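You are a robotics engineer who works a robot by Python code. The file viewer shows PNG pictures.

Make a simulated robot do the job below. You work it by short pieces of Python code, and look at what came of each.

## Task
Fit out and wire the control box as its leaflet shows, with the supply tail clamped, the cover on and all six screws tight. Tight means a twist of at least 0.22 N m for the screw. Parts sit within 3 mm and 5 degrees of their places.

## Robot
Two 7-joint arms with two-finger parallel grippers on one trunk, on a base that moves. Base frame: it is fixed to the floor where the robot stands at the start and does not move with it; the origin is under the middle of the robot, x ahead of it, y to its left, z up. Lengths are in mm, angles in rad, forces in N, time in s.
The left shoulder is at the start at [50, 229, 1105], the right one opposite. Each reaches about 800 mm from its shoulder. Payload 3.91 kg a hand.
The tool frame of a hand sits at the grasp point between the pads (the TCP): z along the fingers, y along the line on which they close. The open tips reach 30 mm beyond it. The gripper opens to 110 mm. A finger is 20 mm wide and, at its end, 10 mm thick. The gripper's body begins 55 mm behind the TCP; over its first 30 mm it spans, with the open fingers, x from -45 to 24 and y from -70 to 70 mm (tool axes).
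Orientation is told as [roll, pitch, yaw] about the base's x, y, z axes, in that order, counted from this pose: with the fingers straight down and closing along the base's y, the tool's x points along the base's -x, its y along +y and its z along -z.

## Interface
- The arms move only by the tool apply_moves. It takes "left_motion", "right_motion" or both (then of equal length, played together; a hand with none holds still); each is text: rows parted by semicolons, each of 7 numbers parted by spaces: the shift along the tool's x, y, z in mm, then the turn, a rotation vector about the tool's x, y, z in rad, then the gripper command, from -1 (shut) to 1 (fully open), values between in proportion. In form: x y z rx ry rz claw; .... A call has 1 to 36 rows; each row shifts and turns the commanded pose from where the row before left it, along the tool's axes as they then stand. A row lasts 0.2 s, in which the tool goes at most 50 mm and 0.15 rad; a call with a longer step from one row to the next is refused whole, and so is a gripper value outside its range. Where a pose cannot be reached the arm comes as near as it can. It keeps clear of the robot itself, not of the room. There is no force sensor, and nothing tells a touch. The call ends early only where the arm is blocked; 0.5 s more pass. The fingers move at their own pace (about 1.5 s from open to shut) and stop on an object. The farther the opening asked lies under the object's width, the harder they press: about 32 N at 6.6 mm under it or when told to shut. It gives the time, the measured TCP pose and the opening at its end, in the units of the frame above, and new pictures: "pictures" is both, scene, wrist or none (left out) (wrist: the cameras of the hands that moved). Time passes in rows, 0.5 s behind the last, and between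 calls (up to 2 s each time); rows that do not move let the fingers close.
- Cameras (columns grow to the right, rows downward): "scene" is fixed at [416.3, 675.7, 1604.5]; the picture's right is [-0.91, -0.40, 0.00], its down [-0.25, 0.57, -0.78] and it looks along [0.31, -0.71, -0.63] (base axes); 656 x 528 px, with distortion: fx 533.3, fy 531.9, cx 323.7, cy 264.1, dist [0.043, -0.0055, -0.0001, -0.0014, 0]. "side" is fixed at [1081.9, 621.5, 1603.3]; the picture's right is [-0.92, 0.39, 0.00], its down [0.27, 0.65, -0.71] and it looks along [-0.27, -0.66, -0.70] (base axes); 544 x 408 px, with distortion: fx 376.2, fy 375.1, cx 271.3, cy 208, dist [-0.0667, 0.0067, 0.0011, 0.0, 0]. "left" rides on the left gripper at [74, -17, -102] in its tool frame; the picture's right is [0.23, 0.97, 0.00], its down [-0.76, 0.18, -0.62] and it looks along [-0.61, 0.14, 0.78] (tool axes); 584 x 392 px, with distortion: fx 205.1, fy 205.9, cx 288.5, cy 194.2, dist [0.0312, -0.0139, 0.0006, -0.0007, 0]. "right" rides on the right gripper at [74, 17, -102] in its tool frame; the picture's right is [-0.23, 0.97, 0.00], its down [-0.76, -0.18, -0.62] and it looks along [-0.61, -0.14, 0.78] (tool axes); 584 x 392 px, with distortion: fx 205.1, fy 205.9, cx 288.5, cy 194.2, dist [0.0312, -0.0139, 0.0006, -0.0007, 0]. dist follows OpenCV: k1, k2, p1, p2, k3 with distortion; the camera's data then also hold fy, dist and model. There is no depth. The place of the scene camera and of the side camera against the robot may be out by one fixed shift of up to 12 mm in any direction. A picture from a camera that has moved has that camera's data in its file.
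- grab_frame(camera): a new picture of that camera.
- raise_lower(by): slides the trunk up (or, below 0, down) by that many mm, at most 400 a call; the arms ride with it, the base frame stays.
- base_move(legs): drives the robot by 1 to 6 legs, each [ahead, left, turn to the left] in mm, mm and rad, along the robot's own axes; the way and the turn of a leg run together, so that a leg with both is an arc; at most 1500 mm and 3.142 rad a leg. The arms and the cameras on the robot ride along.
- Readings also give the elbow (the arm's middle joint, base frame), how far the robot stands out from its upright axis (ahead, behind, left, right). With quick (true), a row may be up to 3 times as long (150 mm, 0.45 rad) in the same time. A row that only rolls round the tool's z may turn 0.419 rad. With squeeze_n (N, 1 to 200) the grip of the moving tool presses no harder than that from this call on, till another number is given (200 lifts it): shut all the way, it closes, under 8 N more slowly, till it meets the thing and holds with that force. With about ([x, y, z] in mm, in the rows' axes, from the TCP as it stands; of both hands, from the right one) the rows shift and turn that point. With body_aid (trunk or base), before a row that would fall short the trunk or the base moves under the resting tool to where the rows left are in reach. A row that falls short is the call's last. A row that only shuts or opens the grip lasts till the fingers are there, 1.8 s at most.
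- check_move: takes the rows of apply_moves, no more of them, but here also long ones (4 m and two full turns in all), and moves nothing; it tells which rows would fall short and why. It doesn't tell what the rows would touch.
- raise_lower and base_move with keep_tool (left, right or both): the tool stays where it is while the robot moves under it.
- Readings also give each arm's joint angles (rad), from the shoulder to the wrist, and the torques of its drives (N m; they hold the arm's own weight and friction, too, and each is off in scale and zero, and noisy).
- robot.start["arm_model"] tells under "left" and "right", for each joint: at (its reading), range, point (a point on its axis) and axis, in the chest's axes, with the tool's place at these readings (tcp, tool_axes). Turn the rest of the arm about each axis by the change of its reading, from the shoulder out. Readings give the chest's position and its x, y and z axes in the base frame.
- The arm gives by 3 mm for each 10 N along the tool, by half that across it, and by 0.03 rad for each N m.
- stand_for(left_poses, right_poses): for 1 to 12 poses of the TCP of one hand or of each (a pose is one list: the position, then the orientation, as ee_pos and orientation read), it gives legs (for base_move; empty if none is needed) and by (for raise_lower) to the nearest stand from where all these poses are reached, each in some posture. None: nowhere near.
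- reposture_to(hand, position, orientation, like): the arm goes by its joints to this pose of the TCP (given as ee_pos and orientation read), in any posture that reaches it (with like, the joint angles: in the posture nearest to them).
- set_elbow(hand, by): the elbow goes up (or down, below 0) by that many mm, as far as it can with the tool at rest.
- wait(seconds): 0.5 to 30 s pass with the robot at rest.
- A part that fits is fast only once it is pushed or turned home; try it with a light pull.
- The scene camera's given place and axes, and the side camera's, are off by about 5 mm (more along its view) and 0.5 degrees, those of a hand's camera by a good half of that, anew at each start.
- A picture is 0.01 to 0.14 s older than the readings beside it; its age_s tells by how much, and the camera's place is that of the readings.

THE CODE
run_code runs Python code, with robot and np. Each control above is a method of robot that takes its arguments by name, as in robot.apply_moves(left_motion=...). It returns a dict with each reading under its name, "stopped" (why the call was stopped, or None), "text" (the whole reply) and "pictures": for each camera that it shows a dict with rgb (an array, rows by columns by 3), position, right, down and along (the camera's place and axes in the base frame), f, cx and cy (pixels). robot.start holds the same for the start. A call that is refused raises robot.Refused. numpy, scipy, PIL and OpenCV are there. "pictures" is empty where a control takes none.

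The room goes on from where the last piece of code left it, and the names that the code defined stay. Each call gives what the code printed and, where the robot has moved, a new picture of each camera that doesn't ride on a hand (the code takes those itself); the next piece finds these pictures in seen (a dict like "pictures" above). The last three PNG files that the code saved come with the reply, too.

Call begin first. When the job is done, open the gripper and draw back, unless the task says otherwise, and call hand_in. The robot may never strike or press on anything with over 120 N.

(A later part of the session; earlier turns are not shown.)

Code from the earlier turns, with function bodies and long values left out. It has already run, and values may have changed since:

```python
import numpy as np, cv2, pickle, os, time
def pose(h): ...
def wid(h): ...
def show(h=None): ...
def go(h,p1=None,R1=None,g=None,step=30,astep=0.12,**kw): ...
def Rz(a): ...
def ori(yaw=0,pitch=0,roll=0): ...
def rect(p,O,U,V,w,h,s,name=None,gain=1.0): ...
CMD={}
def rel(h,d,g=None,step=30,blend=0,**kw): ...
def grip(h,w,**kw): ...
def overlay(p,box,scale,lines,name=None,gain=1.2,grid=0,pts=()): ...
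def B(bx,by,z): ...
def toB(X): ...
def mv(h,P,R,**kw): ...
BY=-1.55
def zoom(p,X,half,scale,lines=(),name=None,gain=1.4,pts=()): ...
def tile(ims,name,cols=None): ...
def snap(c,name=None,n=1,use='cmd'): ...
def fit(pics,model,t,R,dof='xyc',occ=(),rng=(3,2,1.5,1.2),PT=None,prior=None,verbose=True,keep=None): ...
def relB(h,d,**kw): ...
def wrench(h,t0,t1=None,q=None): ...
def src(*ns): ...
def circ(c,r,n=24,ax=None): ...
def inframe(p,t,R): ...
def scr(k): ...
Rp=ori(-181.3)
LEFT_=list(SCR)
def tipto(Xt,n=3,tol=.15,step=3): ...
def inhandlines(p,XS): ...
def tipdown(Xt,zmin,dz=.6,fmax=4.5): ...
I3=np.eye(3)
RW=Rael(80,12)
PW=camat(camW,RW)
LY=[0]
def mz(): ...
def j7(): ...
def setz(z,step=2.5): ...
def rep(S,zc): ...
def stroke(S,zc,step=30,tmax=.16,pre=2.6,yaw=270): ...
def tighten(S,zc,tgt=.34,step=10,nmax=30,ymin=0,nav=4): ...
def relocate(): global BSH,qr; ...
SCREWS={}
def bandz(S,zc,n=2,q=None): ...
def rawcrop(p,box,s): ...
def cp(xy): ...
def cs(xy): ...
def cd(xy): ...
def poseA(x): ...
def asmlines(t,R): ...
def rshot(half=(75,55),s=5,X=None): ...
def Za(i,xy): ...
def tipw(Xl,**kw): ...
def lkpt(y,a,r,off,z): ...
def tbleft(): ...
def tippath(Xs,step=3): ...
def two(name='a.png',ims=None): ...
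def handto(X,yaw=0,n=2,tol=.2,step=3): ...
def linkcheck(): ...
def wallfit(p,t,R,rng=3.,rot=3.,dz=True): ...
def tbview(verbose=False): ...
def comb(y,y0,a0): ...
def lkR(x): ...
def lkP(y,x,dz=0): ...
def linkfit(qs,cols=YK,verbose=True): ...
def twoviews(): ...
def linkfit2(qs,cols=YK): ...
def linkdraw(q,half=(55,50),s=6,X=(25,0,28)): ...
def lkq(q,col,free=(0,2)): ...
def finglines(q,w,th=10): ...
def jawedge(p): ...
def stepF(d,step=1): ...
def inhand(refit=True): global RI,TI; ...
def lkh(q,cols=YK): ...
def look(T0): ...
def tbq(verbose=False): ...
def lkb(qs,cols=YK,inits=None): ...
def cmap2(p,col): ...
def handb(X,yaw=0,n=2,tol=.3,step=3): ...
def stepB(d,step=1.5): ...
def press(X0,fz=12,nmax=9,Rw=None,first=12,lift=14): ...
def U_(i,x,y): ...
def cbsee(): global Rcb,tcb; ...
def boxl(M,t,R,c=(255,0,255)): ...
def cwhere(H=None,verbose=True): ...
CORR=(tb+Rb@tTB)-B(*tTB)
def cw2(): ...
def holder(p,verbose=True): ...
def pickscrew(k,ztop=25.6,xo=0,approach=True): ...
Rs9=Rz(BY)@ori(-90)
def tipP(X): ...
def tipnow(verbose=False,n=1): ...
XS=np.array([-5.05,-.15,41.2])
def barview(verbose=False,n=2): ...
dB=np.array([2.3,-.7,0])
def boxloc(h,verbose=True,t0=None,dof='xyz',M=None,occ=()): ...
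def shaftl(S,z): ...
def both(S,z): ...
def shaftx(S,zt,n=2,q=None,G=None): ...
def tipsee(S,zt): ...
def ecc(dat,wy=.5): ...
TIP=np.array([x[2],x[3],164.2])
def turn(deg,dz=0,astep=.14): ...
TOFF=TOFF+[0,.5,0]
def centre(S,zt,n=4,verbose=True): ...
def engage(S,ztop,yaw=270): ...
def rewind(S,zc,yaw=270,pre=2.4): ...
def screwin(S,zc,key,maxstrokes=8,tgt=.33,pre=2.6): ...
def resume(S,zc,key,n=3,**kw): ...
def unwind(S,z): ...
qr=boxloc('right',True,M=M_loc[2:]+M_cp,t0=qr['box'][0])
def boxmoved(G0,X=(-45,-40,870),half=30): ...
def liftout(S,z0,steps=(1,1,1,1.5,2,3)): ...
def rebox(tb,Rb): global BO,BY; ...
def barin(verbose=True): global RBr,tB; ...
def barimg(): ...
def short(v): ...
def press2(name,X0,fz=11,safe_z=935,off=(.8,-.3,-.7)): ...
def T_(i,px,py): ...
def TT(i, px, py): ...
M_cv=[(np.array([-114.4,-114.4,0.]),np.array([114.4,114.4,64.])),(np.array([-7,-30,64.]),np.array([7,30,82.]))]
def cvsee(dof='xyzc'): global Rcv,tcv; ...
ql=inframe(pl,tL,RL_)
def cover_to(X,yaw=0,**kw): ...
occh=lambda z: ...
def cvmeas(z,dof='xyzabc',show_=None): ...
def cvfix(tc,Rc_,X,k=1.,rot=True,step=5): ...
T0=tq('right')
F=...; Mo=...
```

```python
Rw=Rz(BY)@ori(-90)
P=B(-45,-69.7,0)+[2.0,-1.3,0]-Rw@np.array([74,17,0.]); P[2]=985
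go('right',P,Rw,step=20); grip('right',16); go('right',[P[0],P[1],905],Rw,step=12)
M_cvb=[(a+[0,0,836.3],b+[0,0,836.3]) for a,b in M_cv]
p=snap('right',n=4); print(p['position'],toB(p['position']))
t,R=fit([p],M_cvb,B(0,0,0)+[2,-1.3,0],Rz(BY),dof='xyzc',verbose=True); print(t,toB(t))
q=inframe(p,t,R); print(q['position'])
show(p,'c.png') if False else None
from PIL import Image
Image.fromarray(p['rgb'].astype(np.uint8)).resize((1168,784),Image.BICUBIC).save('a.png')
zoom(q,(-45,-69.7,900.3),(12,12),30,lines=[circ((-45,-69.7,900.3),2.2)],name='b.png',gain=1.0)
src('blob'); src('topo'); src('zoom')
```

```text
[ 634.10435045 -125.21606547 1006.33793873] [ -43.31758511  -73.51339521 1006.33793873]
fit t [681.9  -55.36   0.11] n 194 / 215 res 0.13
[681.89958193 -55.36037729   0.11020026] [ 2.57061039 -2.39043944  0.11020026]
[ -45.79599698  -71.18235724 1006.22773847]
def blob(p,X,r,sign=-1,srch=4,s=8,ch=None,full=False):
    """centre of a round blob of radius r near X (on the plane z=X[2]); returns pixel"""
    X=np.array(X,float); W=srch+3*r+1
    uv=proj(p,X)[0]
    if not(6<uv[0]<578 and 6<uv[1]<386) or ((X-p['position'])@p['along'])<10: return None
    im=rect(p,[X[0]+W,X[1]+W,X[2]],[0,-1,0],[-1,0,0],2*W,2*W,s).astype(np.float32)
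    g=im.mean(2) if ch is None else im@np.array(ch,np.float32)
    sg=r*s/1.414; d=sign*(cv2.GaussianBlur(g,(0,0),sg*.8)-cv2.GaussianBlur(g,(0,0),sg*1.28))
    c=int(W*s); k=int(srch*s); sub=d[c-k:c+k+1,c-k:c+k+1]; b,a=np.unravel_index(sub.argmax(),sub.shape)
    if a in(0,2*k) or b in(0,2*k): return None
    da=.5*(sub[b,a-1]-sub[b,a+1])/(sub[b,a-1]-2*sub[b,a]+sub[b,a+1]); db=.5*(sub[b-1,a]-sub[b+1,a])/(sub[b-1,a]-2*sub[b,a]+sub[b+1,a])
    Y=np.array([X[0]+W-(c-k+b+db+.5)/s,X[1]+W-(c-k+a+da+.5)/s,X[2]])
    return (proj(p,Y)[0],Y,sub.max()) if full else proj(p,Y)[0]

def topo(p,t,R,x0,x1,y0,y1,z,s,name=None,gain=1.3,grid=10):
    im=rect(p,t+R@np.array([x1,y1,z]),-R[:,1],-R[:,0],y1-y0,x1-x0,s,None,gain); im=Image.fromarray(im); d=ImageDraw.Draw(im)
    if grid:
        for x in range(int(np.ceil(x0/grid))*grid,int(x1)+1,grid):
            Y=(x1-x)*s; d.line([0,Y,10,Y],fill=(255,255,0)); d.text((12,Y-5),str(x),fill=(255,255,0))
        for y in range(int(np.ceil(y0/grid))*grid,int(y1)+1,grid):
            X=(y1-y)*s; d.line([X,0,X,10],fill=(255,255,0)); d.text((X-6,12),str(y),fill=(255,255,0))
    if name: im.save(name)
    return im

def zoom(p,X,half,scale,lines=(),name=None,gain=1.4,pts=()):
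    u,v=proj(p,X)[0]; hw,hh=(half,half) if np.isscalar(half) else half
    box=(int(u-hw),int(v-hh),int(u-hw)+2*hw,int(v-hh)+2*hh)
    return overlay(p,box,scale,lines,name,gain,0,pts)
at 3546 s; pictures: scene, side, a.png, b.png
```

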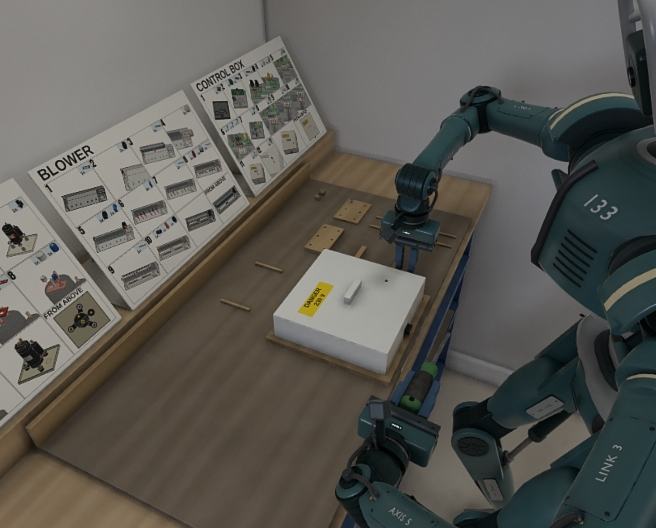

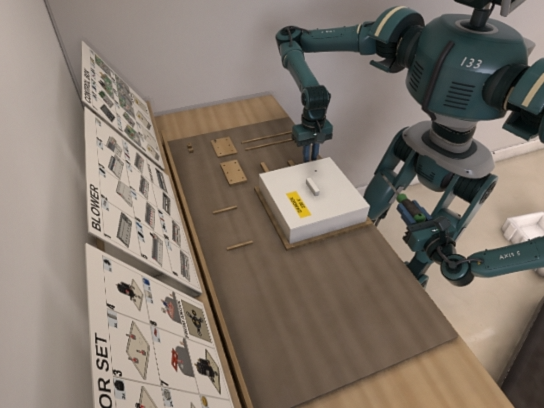

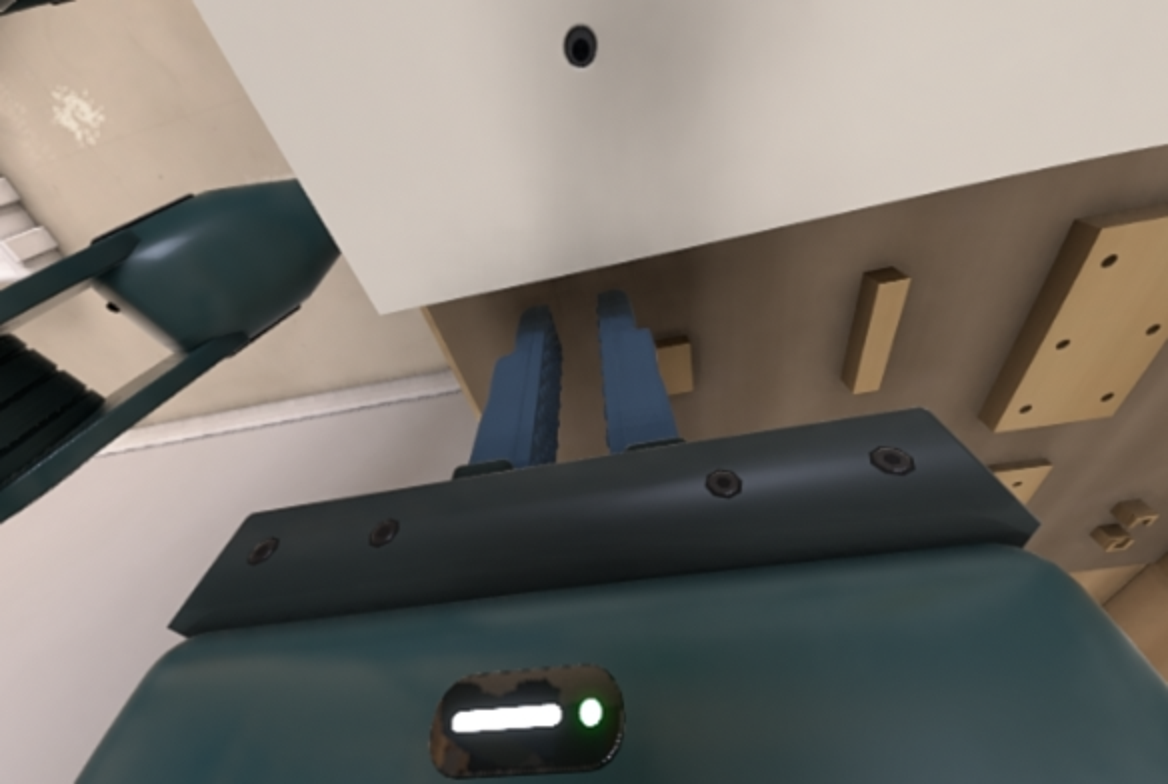

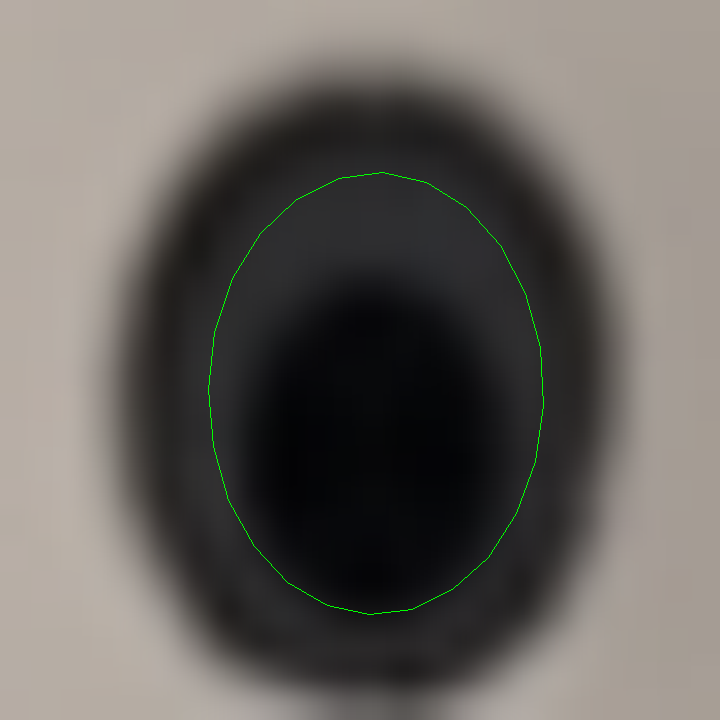

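```python
def holefit(q,X,z,lo,hi,W=6,s=20):
    im=rect(q,[X[0]+W,X[1]+W,z],[0,-1,0],[-1,0,0],2*W,2*W,s).astype(np.float32).mean(2)
    m=np.clip((hi-im)/(hi-lo),0,1); m=(m>.5)
    n,lab=cv2.connectedComponents(m.astype(np.uint8)); m=lab==lab[int(W*s),int(W*s)]
    b,a=np.nonzero(m); return np.array([X[0]+W-(b.mean()+.5)/s,X[1]+W-(a.mean()+.5)/s,z]),np.sqrt(m.sum()/np.pi)/s,im
Xh,rh,im=holefit(q,(-45,-69.7),900.3,40,165); print(Xh,rh)
Xp,rp,im=holefit(q,(-45,-70.2),897.4,6,42,W=3); print(Xp,rp,im.min(),im[60,::8].round())
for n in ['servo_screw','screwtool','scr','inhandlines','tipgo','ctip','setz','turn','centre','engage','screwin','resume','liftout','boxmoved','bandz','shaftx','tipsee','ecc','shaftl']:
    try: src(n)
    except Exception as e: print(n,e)
print(LEFT_,scr('fr'),XS,Rs9,Rp,CORR,dB)
```

```text
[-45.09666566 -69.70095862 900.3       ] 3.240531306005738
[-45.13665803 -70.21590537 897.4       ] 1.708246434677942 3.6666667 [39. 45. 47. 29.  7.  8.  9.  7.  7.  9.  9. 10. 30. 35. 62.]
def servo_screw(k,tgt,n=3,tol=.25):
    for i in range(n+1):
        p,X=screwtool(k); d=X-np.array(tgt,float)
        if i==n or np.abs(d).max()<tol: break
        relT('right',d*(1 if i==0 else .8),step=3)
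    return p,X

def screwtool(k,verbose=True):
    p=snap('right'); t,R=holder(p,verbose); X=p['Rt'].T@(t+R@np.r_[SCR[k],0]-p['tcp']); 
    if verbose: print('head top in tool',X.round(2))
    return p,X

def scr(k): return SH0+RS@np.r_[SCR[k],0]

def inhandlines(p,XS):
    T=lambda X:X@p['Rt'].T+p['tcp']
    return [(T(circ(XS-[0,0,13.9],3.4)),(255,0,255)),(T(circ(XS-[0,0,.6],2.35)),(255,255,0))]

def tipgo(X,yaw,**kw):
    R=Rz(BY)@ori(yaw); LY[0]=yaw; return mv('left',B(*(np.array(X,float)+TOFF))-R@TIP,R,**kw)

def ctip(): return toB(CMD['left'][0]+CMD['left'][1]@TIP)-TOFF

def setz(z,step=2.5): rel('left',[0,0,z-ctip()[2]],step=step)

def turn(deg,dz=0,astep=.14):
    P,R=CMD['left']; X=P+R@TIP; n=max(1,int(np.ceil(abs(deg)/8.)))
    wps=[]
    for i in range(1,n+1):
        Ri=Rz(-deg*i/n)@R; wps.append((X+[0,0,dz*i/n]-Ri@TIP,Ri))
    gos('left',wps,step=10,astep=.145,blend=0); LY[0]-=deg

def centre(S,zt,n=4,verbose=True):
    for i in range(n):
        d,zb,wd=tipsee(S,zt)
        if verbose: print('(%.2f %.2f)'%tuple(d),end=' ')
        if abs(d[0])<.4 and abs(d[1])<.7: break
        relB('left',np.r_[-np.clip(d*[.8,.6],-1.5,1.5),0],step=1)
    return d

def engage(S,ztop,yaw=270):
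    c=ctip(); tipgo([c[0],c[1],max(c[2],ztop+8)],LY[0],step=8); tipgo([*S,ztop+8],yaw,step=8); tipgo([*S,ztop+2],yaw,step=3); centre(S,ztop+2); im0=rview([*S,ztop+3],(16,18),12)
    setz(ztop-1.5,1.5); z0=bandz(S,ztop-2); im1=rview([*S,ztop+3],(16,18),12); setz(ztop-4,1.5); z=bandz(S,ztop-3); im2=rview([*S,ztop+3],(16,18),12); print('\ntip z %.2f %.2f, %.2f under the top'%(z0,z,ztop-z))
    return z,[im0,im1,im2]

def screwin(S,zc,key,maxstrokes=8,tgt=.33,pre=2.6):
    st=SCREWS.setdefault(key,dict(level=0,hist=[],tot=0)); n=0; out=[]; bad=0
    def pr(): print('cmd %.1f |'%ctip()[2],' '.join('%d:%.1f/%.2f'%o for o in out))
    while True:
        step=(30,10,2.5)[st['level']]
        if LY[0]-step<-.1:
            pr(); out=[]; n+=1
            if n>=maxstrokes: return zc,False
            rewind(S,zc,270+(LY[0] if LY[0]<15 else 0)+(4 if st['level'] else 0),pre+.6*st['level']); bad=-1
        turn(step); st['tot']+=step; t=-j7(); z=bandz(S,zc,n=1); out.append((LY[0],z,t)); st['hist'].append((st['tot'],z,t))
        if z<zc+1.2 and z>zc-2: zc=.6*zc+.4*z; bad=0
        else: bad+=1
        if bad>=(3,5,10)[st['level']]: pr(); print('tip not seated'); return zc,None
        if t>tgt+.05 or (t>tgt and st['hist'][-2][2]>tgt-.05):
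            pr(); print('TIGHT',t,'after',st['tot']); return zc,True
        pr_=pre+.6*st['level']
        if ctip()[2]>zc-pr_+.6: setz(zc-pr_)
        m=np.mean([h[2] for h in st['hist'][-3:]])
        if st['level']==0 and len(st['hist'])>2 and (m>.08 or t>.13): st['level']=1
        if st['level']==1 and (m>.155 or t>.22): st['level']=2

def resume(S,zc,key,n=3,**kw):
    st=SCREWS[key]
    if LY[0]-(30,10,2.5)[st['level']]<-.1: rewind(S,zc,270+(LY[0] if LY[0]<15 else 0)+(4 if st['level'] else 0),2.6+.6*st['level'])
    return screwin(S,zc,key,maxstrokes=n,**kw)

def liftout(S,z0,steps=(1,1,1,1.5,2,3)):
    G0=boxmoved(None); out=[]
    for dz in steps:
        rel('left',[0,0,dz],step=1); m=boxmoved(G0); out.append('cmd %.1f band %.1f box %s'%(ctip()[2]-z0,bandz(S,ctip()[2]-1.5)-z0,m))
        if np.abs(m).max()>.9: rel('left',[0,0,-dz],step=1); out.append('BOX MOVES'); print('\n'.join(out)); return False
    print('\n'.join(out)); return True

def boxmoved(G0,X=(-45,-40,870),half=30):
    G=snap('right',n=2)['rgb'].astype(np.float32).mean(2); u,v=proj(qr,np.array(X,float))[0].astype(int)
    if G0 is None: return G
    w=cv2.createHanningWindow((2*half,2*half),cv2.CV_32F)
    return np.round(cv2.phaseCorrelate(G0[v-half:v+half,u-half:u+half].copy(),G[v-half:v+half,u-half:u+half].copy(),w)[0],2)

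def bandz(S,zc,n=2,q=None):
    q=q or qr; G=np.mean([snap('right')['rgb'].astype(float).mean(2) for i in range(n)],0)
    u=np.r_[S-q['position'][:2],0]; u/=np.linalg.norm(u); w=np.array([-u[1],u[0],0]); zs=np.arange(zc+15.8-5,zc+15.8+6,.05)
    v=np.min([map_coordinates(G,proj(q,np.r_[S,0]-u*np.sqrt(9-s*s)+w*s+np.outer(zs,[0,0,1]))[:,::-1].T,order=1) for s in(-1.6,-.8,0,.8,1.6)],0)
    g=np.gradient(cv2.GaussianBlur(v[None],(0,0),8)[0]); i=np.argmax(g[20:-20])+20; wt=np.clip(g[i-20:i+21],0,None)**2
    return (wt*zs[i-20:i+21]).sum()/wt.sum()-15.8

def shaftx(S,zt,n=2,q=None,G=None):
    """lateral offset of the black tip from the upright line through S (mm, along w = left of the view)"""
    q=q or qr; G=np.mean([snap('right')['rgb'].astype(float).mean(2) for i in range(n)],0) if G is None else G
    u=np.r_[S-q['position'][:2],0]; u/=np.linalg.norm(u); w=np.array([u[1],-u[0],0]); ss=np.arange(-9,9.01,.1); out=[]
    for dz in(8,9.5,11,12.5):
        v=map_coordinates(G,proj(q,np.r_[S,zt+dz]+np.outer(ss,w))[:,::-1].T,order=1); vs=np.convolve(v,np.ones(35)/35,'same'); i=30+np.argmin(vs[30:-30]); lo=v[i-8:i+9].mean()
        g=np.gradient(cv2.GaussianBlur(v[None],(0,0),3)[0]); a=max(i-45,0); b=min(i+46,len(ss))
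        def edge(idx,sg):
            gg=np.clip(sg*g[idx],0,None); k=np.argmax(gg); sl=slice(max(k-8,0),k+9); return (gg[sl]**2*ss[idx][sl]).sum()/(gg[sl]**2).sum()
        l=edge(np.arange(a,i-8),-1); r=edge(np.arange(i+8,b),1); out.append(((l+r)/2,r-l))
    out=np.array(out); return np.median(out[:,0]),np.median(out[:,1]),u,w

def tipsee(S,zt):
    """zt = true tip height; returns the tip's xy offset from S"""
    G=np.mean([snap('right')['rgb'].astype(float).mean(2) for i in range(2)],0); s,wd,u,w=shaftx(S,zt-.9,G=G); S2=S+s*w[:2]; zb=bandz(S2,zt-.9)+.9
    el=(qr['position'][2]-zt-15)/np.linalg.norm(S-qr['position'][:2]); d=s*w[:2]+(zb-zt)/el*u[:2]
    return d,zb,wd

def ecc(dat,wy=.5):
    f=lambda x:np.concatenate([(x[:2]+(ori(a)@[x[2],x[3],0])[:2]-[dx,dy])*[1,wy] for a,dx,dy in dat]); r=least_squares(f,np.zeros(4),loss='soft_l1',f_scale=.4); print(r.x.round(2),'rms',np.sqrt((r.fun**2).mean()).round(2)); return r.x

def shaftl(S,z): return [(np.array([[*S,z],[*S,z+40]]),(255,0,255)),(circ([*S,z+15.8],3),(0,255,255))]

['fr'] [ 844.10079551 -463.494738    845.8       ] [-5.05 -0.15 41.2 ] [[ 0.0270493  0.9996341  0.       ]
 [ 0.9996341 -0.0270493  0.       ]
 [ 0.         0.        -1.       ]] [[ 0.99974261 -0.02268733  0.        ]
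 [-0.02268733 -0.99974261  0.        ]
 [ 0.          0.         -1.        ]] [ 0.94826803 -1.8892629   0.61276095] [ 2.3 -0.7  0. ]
at 3546 s; pictures: none, as the robot has not moved
```

```python
HOLE_C=Xh.copy(); POST_C=Xp.copy()
c=CMD['right'][0]; go('right',[c[0],c[1],990],step=15)
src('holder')
XS=pickscrew('fr',25.8,xo=0); print(XS)
```

```text
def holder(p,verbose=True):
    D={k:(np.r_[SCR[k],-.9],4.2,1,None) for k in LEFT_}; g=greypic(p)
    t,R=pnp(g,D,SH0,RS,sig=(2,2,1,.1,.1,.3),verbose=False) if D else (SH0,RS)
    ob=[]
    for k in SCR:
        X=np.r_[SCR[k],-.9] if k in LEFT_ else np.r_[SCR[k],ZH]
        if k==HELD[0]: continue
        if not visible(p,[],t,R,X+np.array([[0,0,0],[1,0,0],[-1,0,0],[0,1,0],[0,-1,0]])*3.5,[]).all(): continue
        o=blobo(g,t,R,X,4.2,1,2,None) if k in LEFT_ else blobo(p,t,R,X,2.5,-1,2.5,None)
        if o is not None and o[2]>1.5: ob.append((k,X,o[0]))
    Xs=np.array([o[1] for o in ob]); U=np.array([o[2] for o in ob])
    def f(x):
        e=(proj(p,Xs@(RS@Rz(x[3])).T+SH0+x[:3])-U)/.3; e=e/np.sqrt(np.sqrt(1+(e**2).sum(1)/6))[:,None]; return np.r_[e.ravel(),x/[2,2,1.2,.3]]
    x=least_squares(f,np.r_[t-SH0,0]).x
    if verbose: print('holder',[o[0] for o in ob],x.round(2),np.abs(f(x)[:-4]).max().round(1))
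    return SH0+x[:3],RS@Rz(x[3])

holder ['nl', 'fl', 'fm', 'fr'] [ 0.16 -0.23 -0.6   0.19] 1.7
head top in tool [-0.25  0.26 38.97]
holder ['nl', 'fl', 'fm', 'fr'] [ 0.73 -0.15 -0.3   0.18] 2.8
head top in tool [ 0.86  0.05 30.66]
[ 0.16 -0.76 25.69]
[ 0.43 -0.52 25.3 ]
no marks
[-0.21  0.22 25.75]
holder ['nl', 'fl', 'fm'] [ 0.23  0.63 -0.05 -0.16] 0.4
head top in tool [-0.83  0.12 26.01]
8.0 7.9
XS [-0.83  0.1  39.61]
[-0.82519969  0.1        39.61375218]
at 3560 s; pictures: scene, side, a.png
```

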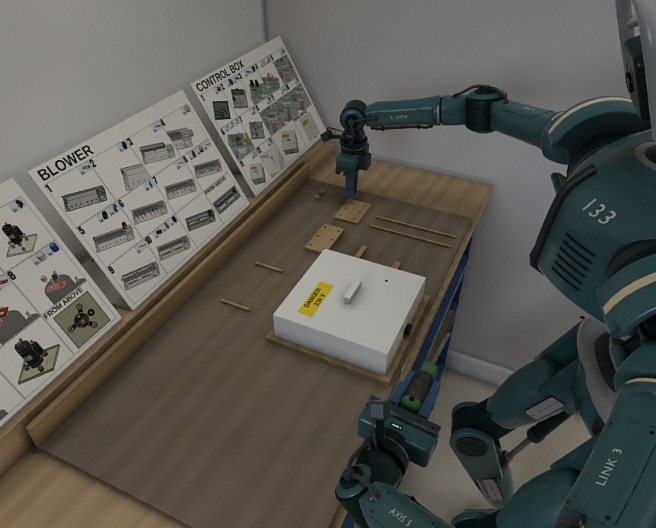

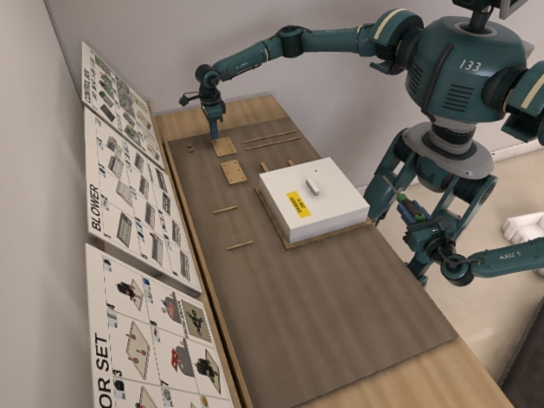

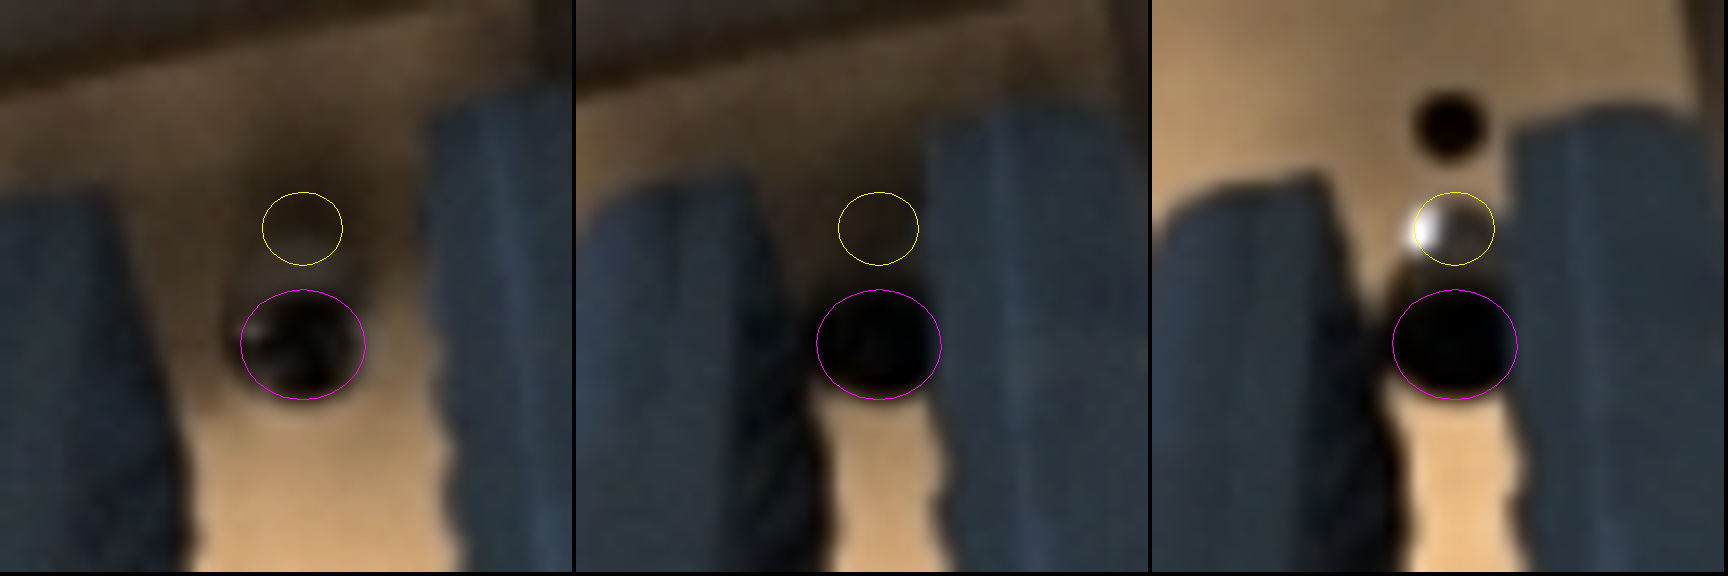

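```python
XS=np.array([-0.8,-0.15,39.6])
c=CMD['right'][0]; go('right',[c[0],c[1],1000],step=15)
TCV=np.array([681.9,-55.36,0.1])
def cvP(X,R=None): return TCV+Rz(BY)@np.array(X,float)-Rs9@XS
mv('right',cvP([-45.1,-70.2,960]),Rs9); go('right',cvP([-45.1,-70.2,915]),Rs9,step=10); robot.wait(seconds=.5)
def cvview(verbose=False,n=3,dof='xyz'):
    p=snap('right',n=n); t,R=fit([p],M_cvb,TCV,Rz(BY),dof=dof,verbose=verbose)
    q=inframe(p,t,R); q['tcp']=R.T@(p['tcp']-t); q['Rt']=R.T@p['Rt']; q['box']=(t,R); return q
q=cvview(True); X=q['tcp']+q['Rt']@XS; print(X, holefit(q,(-45.1,-69.7),900.3,40,150,W=5)[:2],wid('right'))
overlay(q,(0,0,584,392),2,boxl(M_cvb,np.zeros(3),I3),'b.png',1.0,0,())
zoom(q,X,(30,30),14,gain=1.2,lines=inhandlines(q,XS)+[circ(HOLE_C,3.24)],name='a.png')
b=dict(ql); b['rgb']=snap('left',n=3)['rgb']; zoom(b,(-45,-70,910),(30,30),14,gain=1.1,name='c.png',lines=[circ(HOLE_C+[0,-.6,0],3.24)])
```

```text
fit t [680.86 -53.62   1.04] n 307 / 437 res 0.19
[-43.92138498 -71.6222279  914.28536282] (array([-45.05331658, -70.92405578, 900.3       ]), np.float64(4.857767327922914)) 7.9
at 3568 s; pictures: scene, side, b.png, a.png, c.png
```

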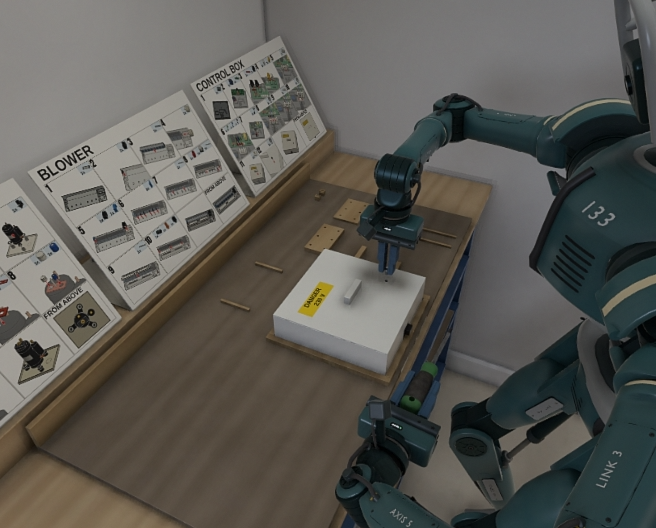

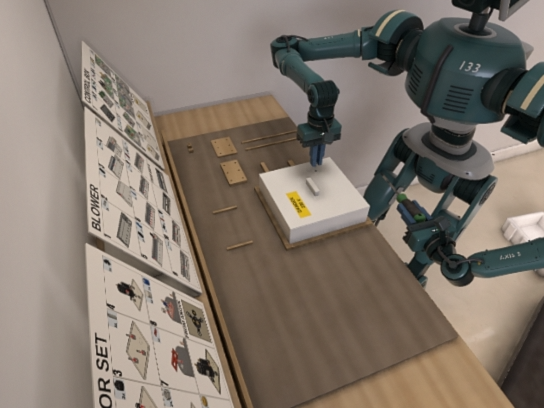

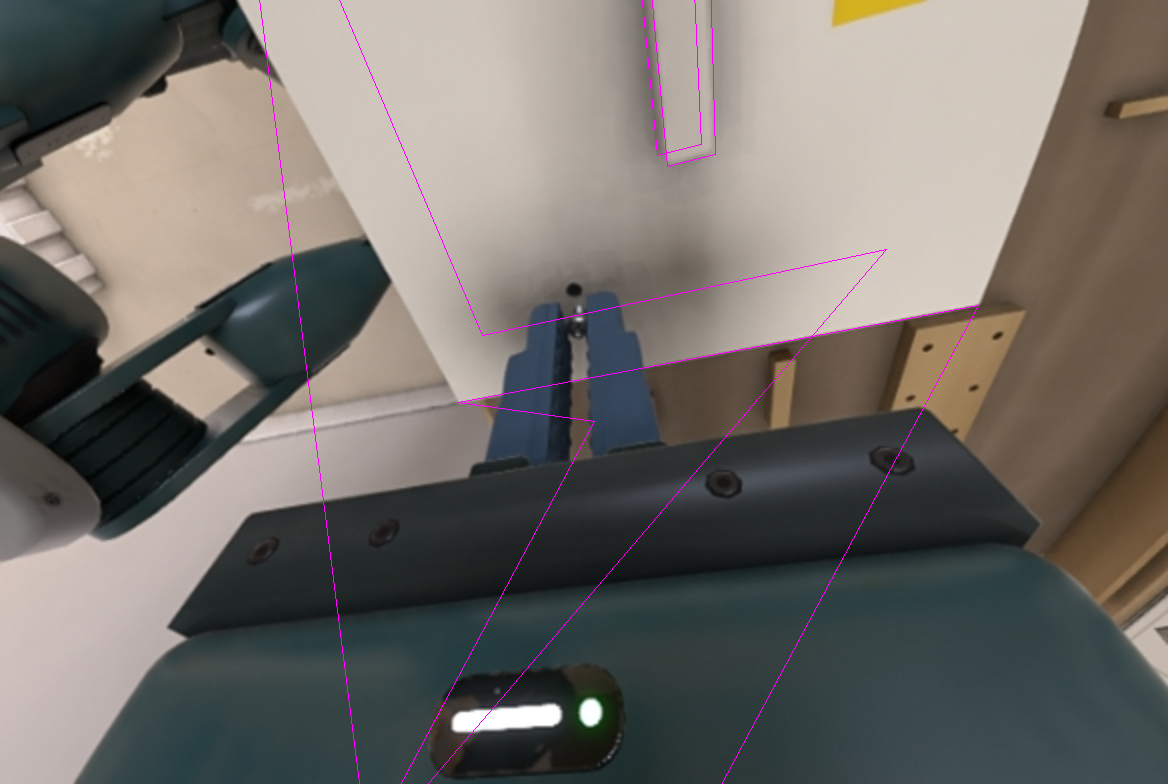

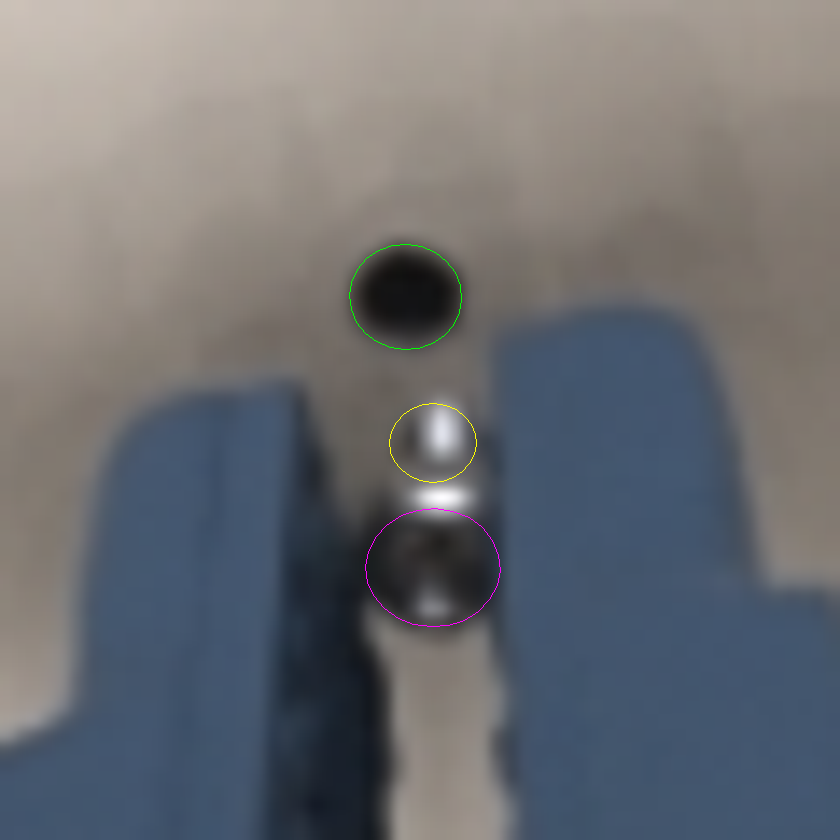

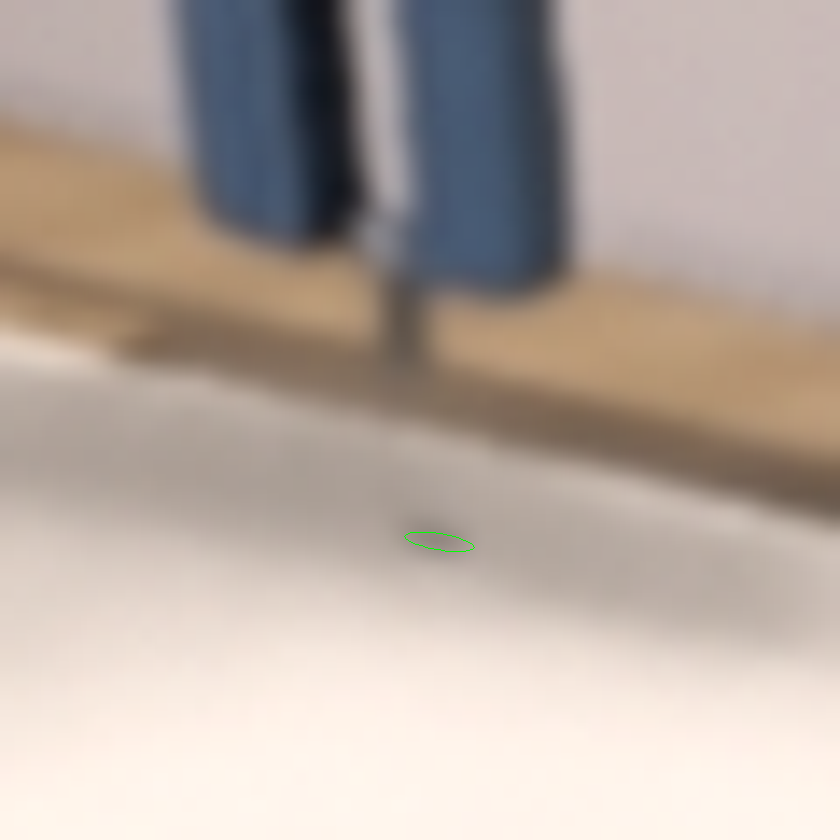

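```python
def tipnow(verbose=False,n=2):
    q=cvview(verbose,n); return q,q['tcp']+q['Rt']@XS
Xt=np.array([-45.1,-70.1,900.3])
q,X=tipto([-45.1,-70.1,908.5],n=3); print(holefit(q,(-45.1,-69.7),900.3,25,125,W=4.2)[:2]); i1=zoom(q,X,(20,20),14,gain=1.2,lines=inhandlines(q,XS)+[circ(HOLE_C,3.24)])
q,X=tipto([-45.1,-70.1,902],n=4); i2=zoom(q,X,(20,20),14,gain=1.2,lines=inhandlines(q,XS)+[circ(HOLE_C,3.24)])
b=dict(ql); b['rgb']=snap('left',n=3)['rgb']; i3=zoom(b,(-45,-70,905),(20,20),14,gain=1.1)
tile([i1,i2,i3],'a.png',3)
```

```text
tip at [-44.72 -70.35 908.39]
(array([-45.0467928 , -70.12862944, 900.3       ]), np.float64(4.152642301475876))
tip at [-44.09 -69.87 902.49]
at 3572 s; pictures: scene, side, a.png
```

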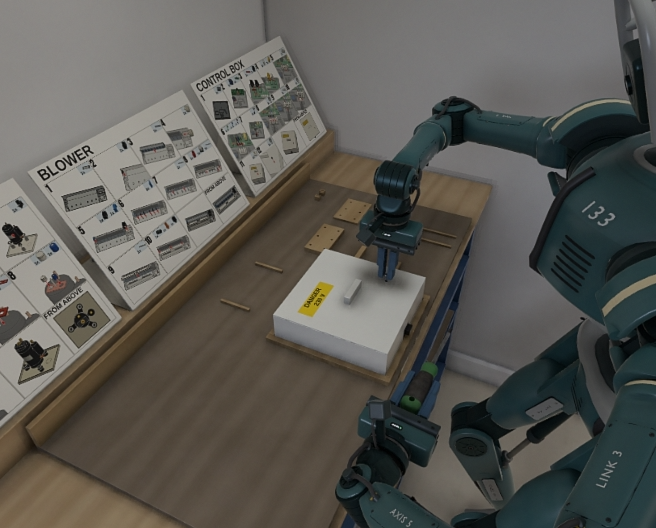

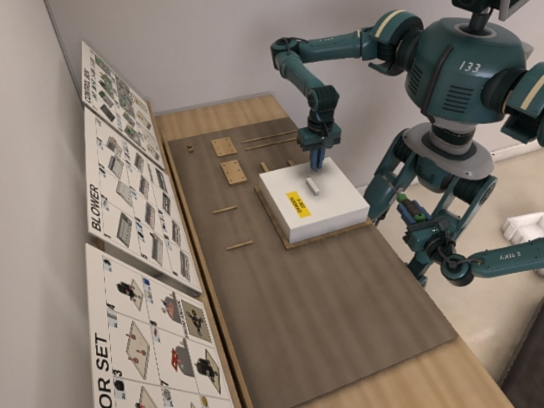

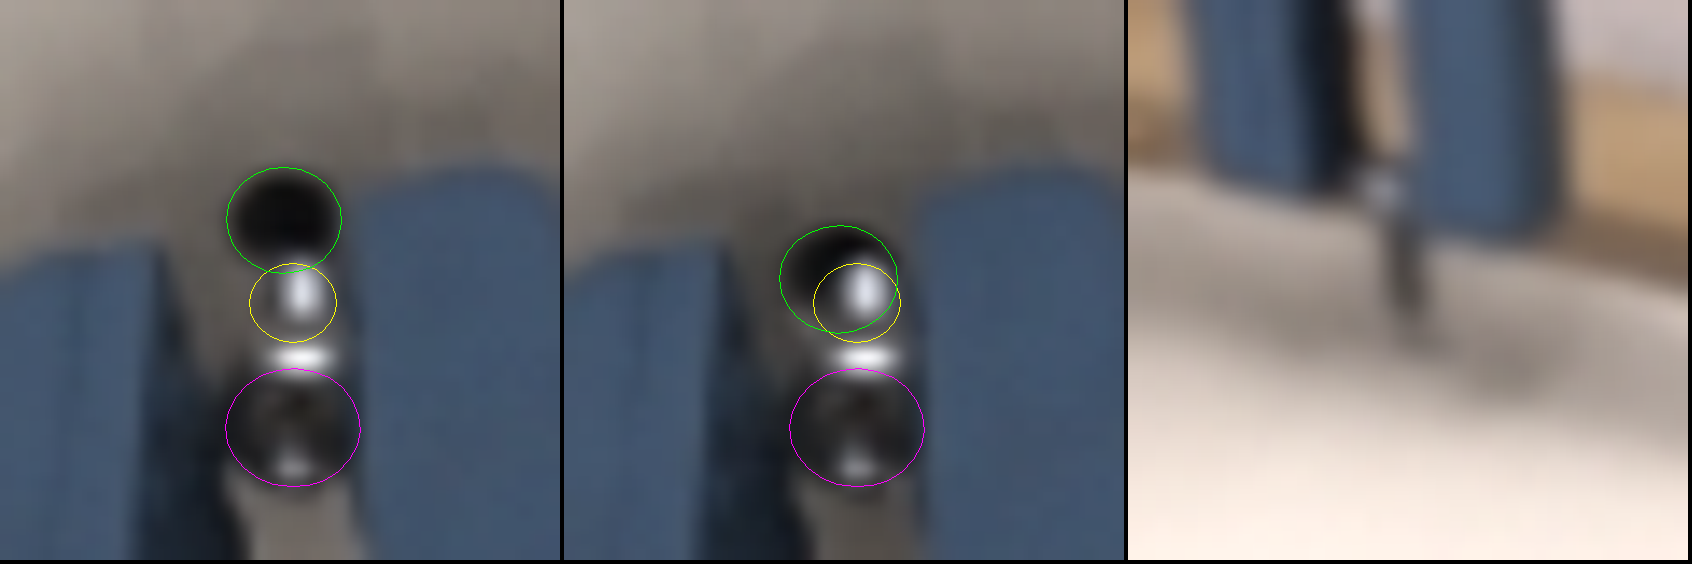

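```python
for i in range(8):
    q,X=tipnow(); d=(Xt-X)[:2]; print(X.round(2))
    if np.abs(d).max()<.3: break
    relB('right',np.r_[np.clip(d*.4,-.35,.35),-.1],step=1)
q,X=tipdown(np.array([-45.1,-70.1,897.2]),897.9,dz=.6)
i2=zoom(q,X,(20,20),14,gain=1.2,lines=inhandlines(q,XS)+[circ(HOLE_C,3.24)])
b=dict(ql); b['rgb']=snap('left',n=3)['rgb']; i3=zoom(b,(-45,-70,905),(20,20),14,gain=1.1)
tile([i2,i3],'a.png',2)
```

```text
[-44.09 -69.88 902.49]
[-46.99 -73.08 898.58]
[-45.11 -70.42 902.22]
[-45.15 -70.49 902.17]
[-45.37 -70.01 902.18]
[-45.45 -69.53 901.72] lag 0.14 F [ 0.3  0.3 -0.4]
[-45.5  -69.5  901.08] lag 0.10 F [-0.2 -0.4  0.4]
[-45.21 -69.88 899.85] lag -0.53 F [ 0.  -2.4  0.1]
[-44.94 -70.48 898.58] lag -1.19 F [ 0.1 -0.4  1.2]
[-44.78 -70.29 898.74] lag -0.43 F [ 0.3 -0.3 -0.8]
[-44.9  -70.37 898.02] lag -0.55 F [-0.2 -0.9  0.5]
[-44.96 -70.45 896.98] lag -0.99 F [-0.4 -0.5 -0.5]
[-45.52 -70.49 896.95] lag -0.43 F [-1.  -2.8 -0.3]
at 3577 s; pictures: scene, side, a.png
```

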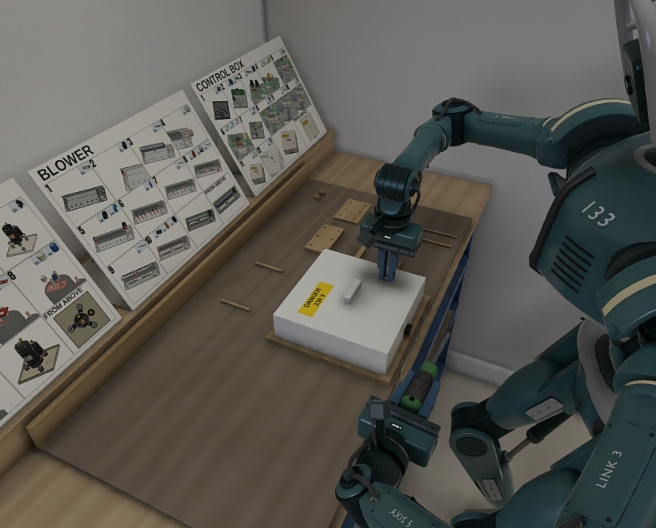

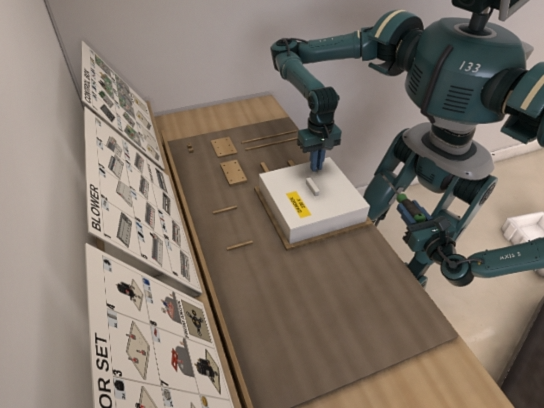

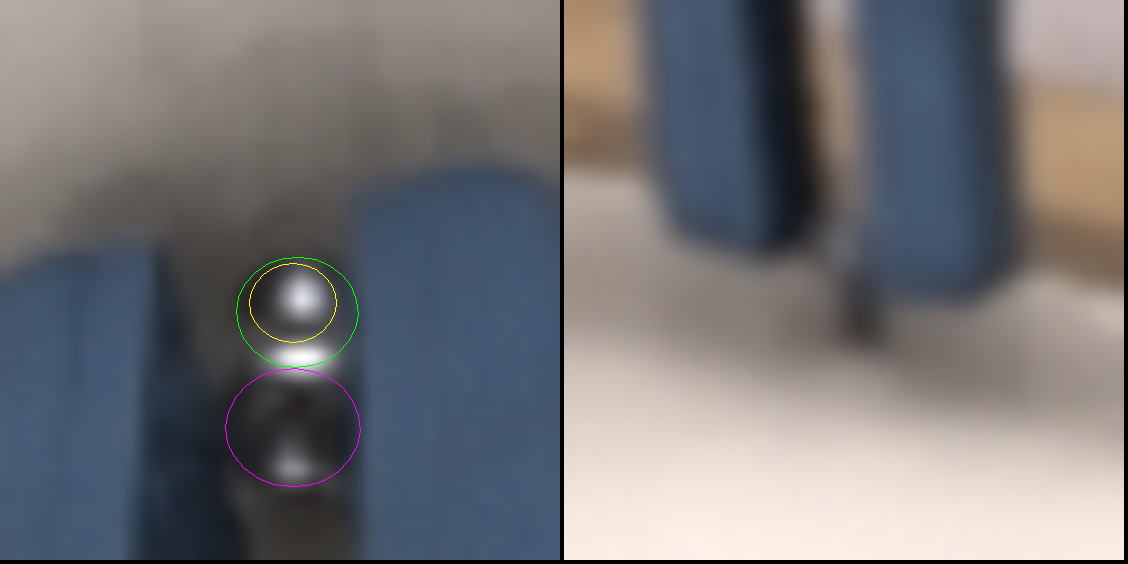

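```python
def cvview(verbose=False,n=3,dof='xyz'):
    p=snap('right',n=n); best=None
    for t0 in (TCV+[-1,1.7,.9],TCV+[0,.8,.5]):
        t,R=fit([p],M_cvb,t0,Rz(BY),dof=dof,verbose=verbose)
        if best is None or abs(t[2]-.7)<abs(best[0][2]-.7): best=(t,R)
        if abs(t[2]-.7)<1.3: break
    t,R=best; q=inframe(p,t,R); q['tcp']=R.T@(p['tcp']-t); q['Rt']=R.T@p['Rt']; q['box']=(t,R); return q
relB('right',[.15,.2,0],step=1)
q,X=tipdown(np.array([-45.1,-70.1,897.2]),892.5,dz=.6)
i2=zoom(q,X,(20,20),14,gain=1.2,lines=inhandlines(q,XS)+[circ(HOLE_C,3.24)])
b=dict(ql); b['rgb']=snap('left',n=3)['rgb']; i3=zoom(b,(-45,-70,905),(20,20),14,gain=1.1)
tile([i2,i3],'a.png',2); print(wid('right'))
```

```text
[-46.19 -69.92 896.78] lag 0.56 F [ 0.  -0.1  0.3]
[-45.45 -69.63 896.27] lag 0.65 F [ 0.2  0.8 -1. ]
[-45.34 -69.45 895.69] lag 0.68 F [-0.3 -0.8  0.4]
[-45.39 -69.47 895.08] lag 0.67 F [ 0.1 -0.4 -0.1]
[-45.46 -69.46 893.94] lag 0.13 F [ 0.2 -0.5  1.5]
[-45.61 -69.86 893.1 ] lag -0.12 F [0.5 0.2 1.8]
[-45.64 -69.86 893.05] lag 0.43 F [-0.5 -2.   0.2]
[-45.6  -69.78 893.14] lag 1.12 F [-0.  -1.3 -3.4]
7.9
at 3580 s; pictures: scene, side, a.png
```

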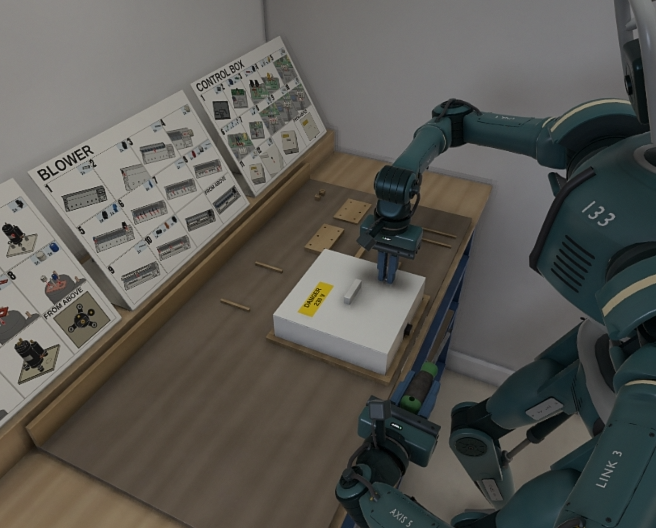

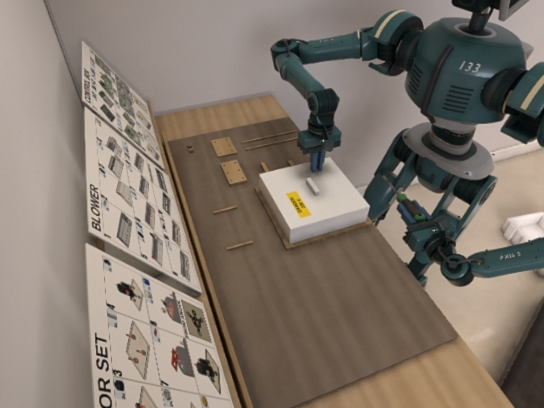

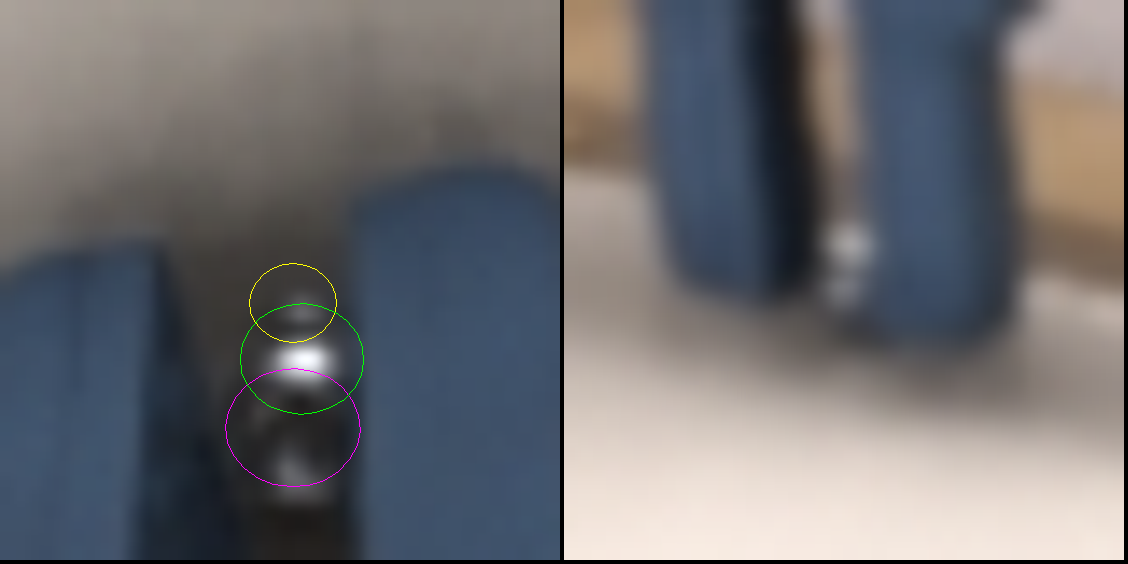

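```python
rel('right',[0,0,.7],step=1); grip('right',14); rel('right',[0,0,4],step=2); rel('right',[0,0,14],step=5); robot.wait(seconds=.5)
q=cvview(True); i2=zoom(q,(-45,-70,905),(20,20),14,gain=1.2,lines=[circ([-45.1,-70.1,907.3],3.4)])
b=dict(ql); b['rgb']=snap('left',n=3)['rgb']; i3=zoom(b,(-45,-70,905),(20,20),14,gain=1.1)
tile([i2,i3],'a.png',2)
print(toB(PW+dB),RW, qr['position'], TIP,TOFF,LY)
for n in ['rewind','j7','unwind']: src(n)
print({k:(v['tot'],v['hist'][-4:]) for k,v in SCREWS.items()})
```

```text
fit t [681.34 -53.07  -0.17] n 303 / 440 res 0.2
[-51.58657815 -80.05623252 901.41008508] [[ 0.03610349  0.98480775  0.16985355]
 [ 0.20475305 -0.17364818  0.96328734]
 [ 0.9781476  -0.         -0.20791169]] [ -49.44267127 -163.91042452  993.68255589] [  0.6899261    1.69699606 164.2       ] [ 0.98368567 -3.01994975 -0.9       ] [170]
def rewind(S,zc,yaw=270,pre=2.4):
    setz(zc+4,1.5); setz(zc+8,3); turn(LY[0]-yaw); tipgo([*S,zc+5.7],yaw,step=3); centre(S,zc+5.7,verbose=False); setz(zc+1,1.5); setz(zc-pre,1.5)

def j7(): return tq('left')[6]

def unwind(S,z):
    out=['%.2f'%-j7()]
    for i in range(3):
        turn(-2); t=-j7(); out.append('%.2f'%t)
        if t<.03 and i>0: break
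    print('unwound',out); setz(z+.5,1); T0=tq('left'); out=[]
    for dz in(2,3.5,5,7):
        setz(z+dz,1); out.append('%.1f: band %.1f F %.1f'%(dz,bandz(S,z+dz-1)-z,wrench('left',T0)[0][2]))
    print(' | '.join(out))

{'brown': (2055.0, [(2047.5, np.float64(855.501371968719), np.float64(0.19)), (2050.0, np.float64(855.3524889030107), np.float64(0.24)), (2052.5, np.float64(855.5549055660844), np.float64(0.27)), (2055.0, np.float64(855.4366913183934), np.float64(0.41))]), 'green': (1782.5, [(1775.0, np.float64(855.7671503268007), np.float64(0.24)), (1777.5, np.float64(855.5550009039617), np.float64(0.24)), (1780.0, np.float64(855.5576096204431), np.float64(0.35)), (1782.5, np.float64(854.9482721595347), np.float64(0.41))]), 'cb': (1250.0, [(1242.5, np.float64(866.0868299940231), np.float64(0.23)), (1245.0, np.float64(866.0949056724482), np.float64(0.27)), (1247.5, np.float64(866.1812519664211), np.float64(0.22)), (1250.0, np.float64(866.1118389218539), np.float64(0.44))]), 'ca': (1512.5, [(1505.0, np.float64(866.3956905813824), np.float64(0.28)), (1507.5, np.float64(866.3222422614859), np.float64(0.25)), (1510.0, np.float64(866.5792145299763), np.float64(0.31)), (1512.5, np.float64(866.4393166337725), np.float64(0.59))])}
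at 3583 s; pictures: scene, side, a.png
```

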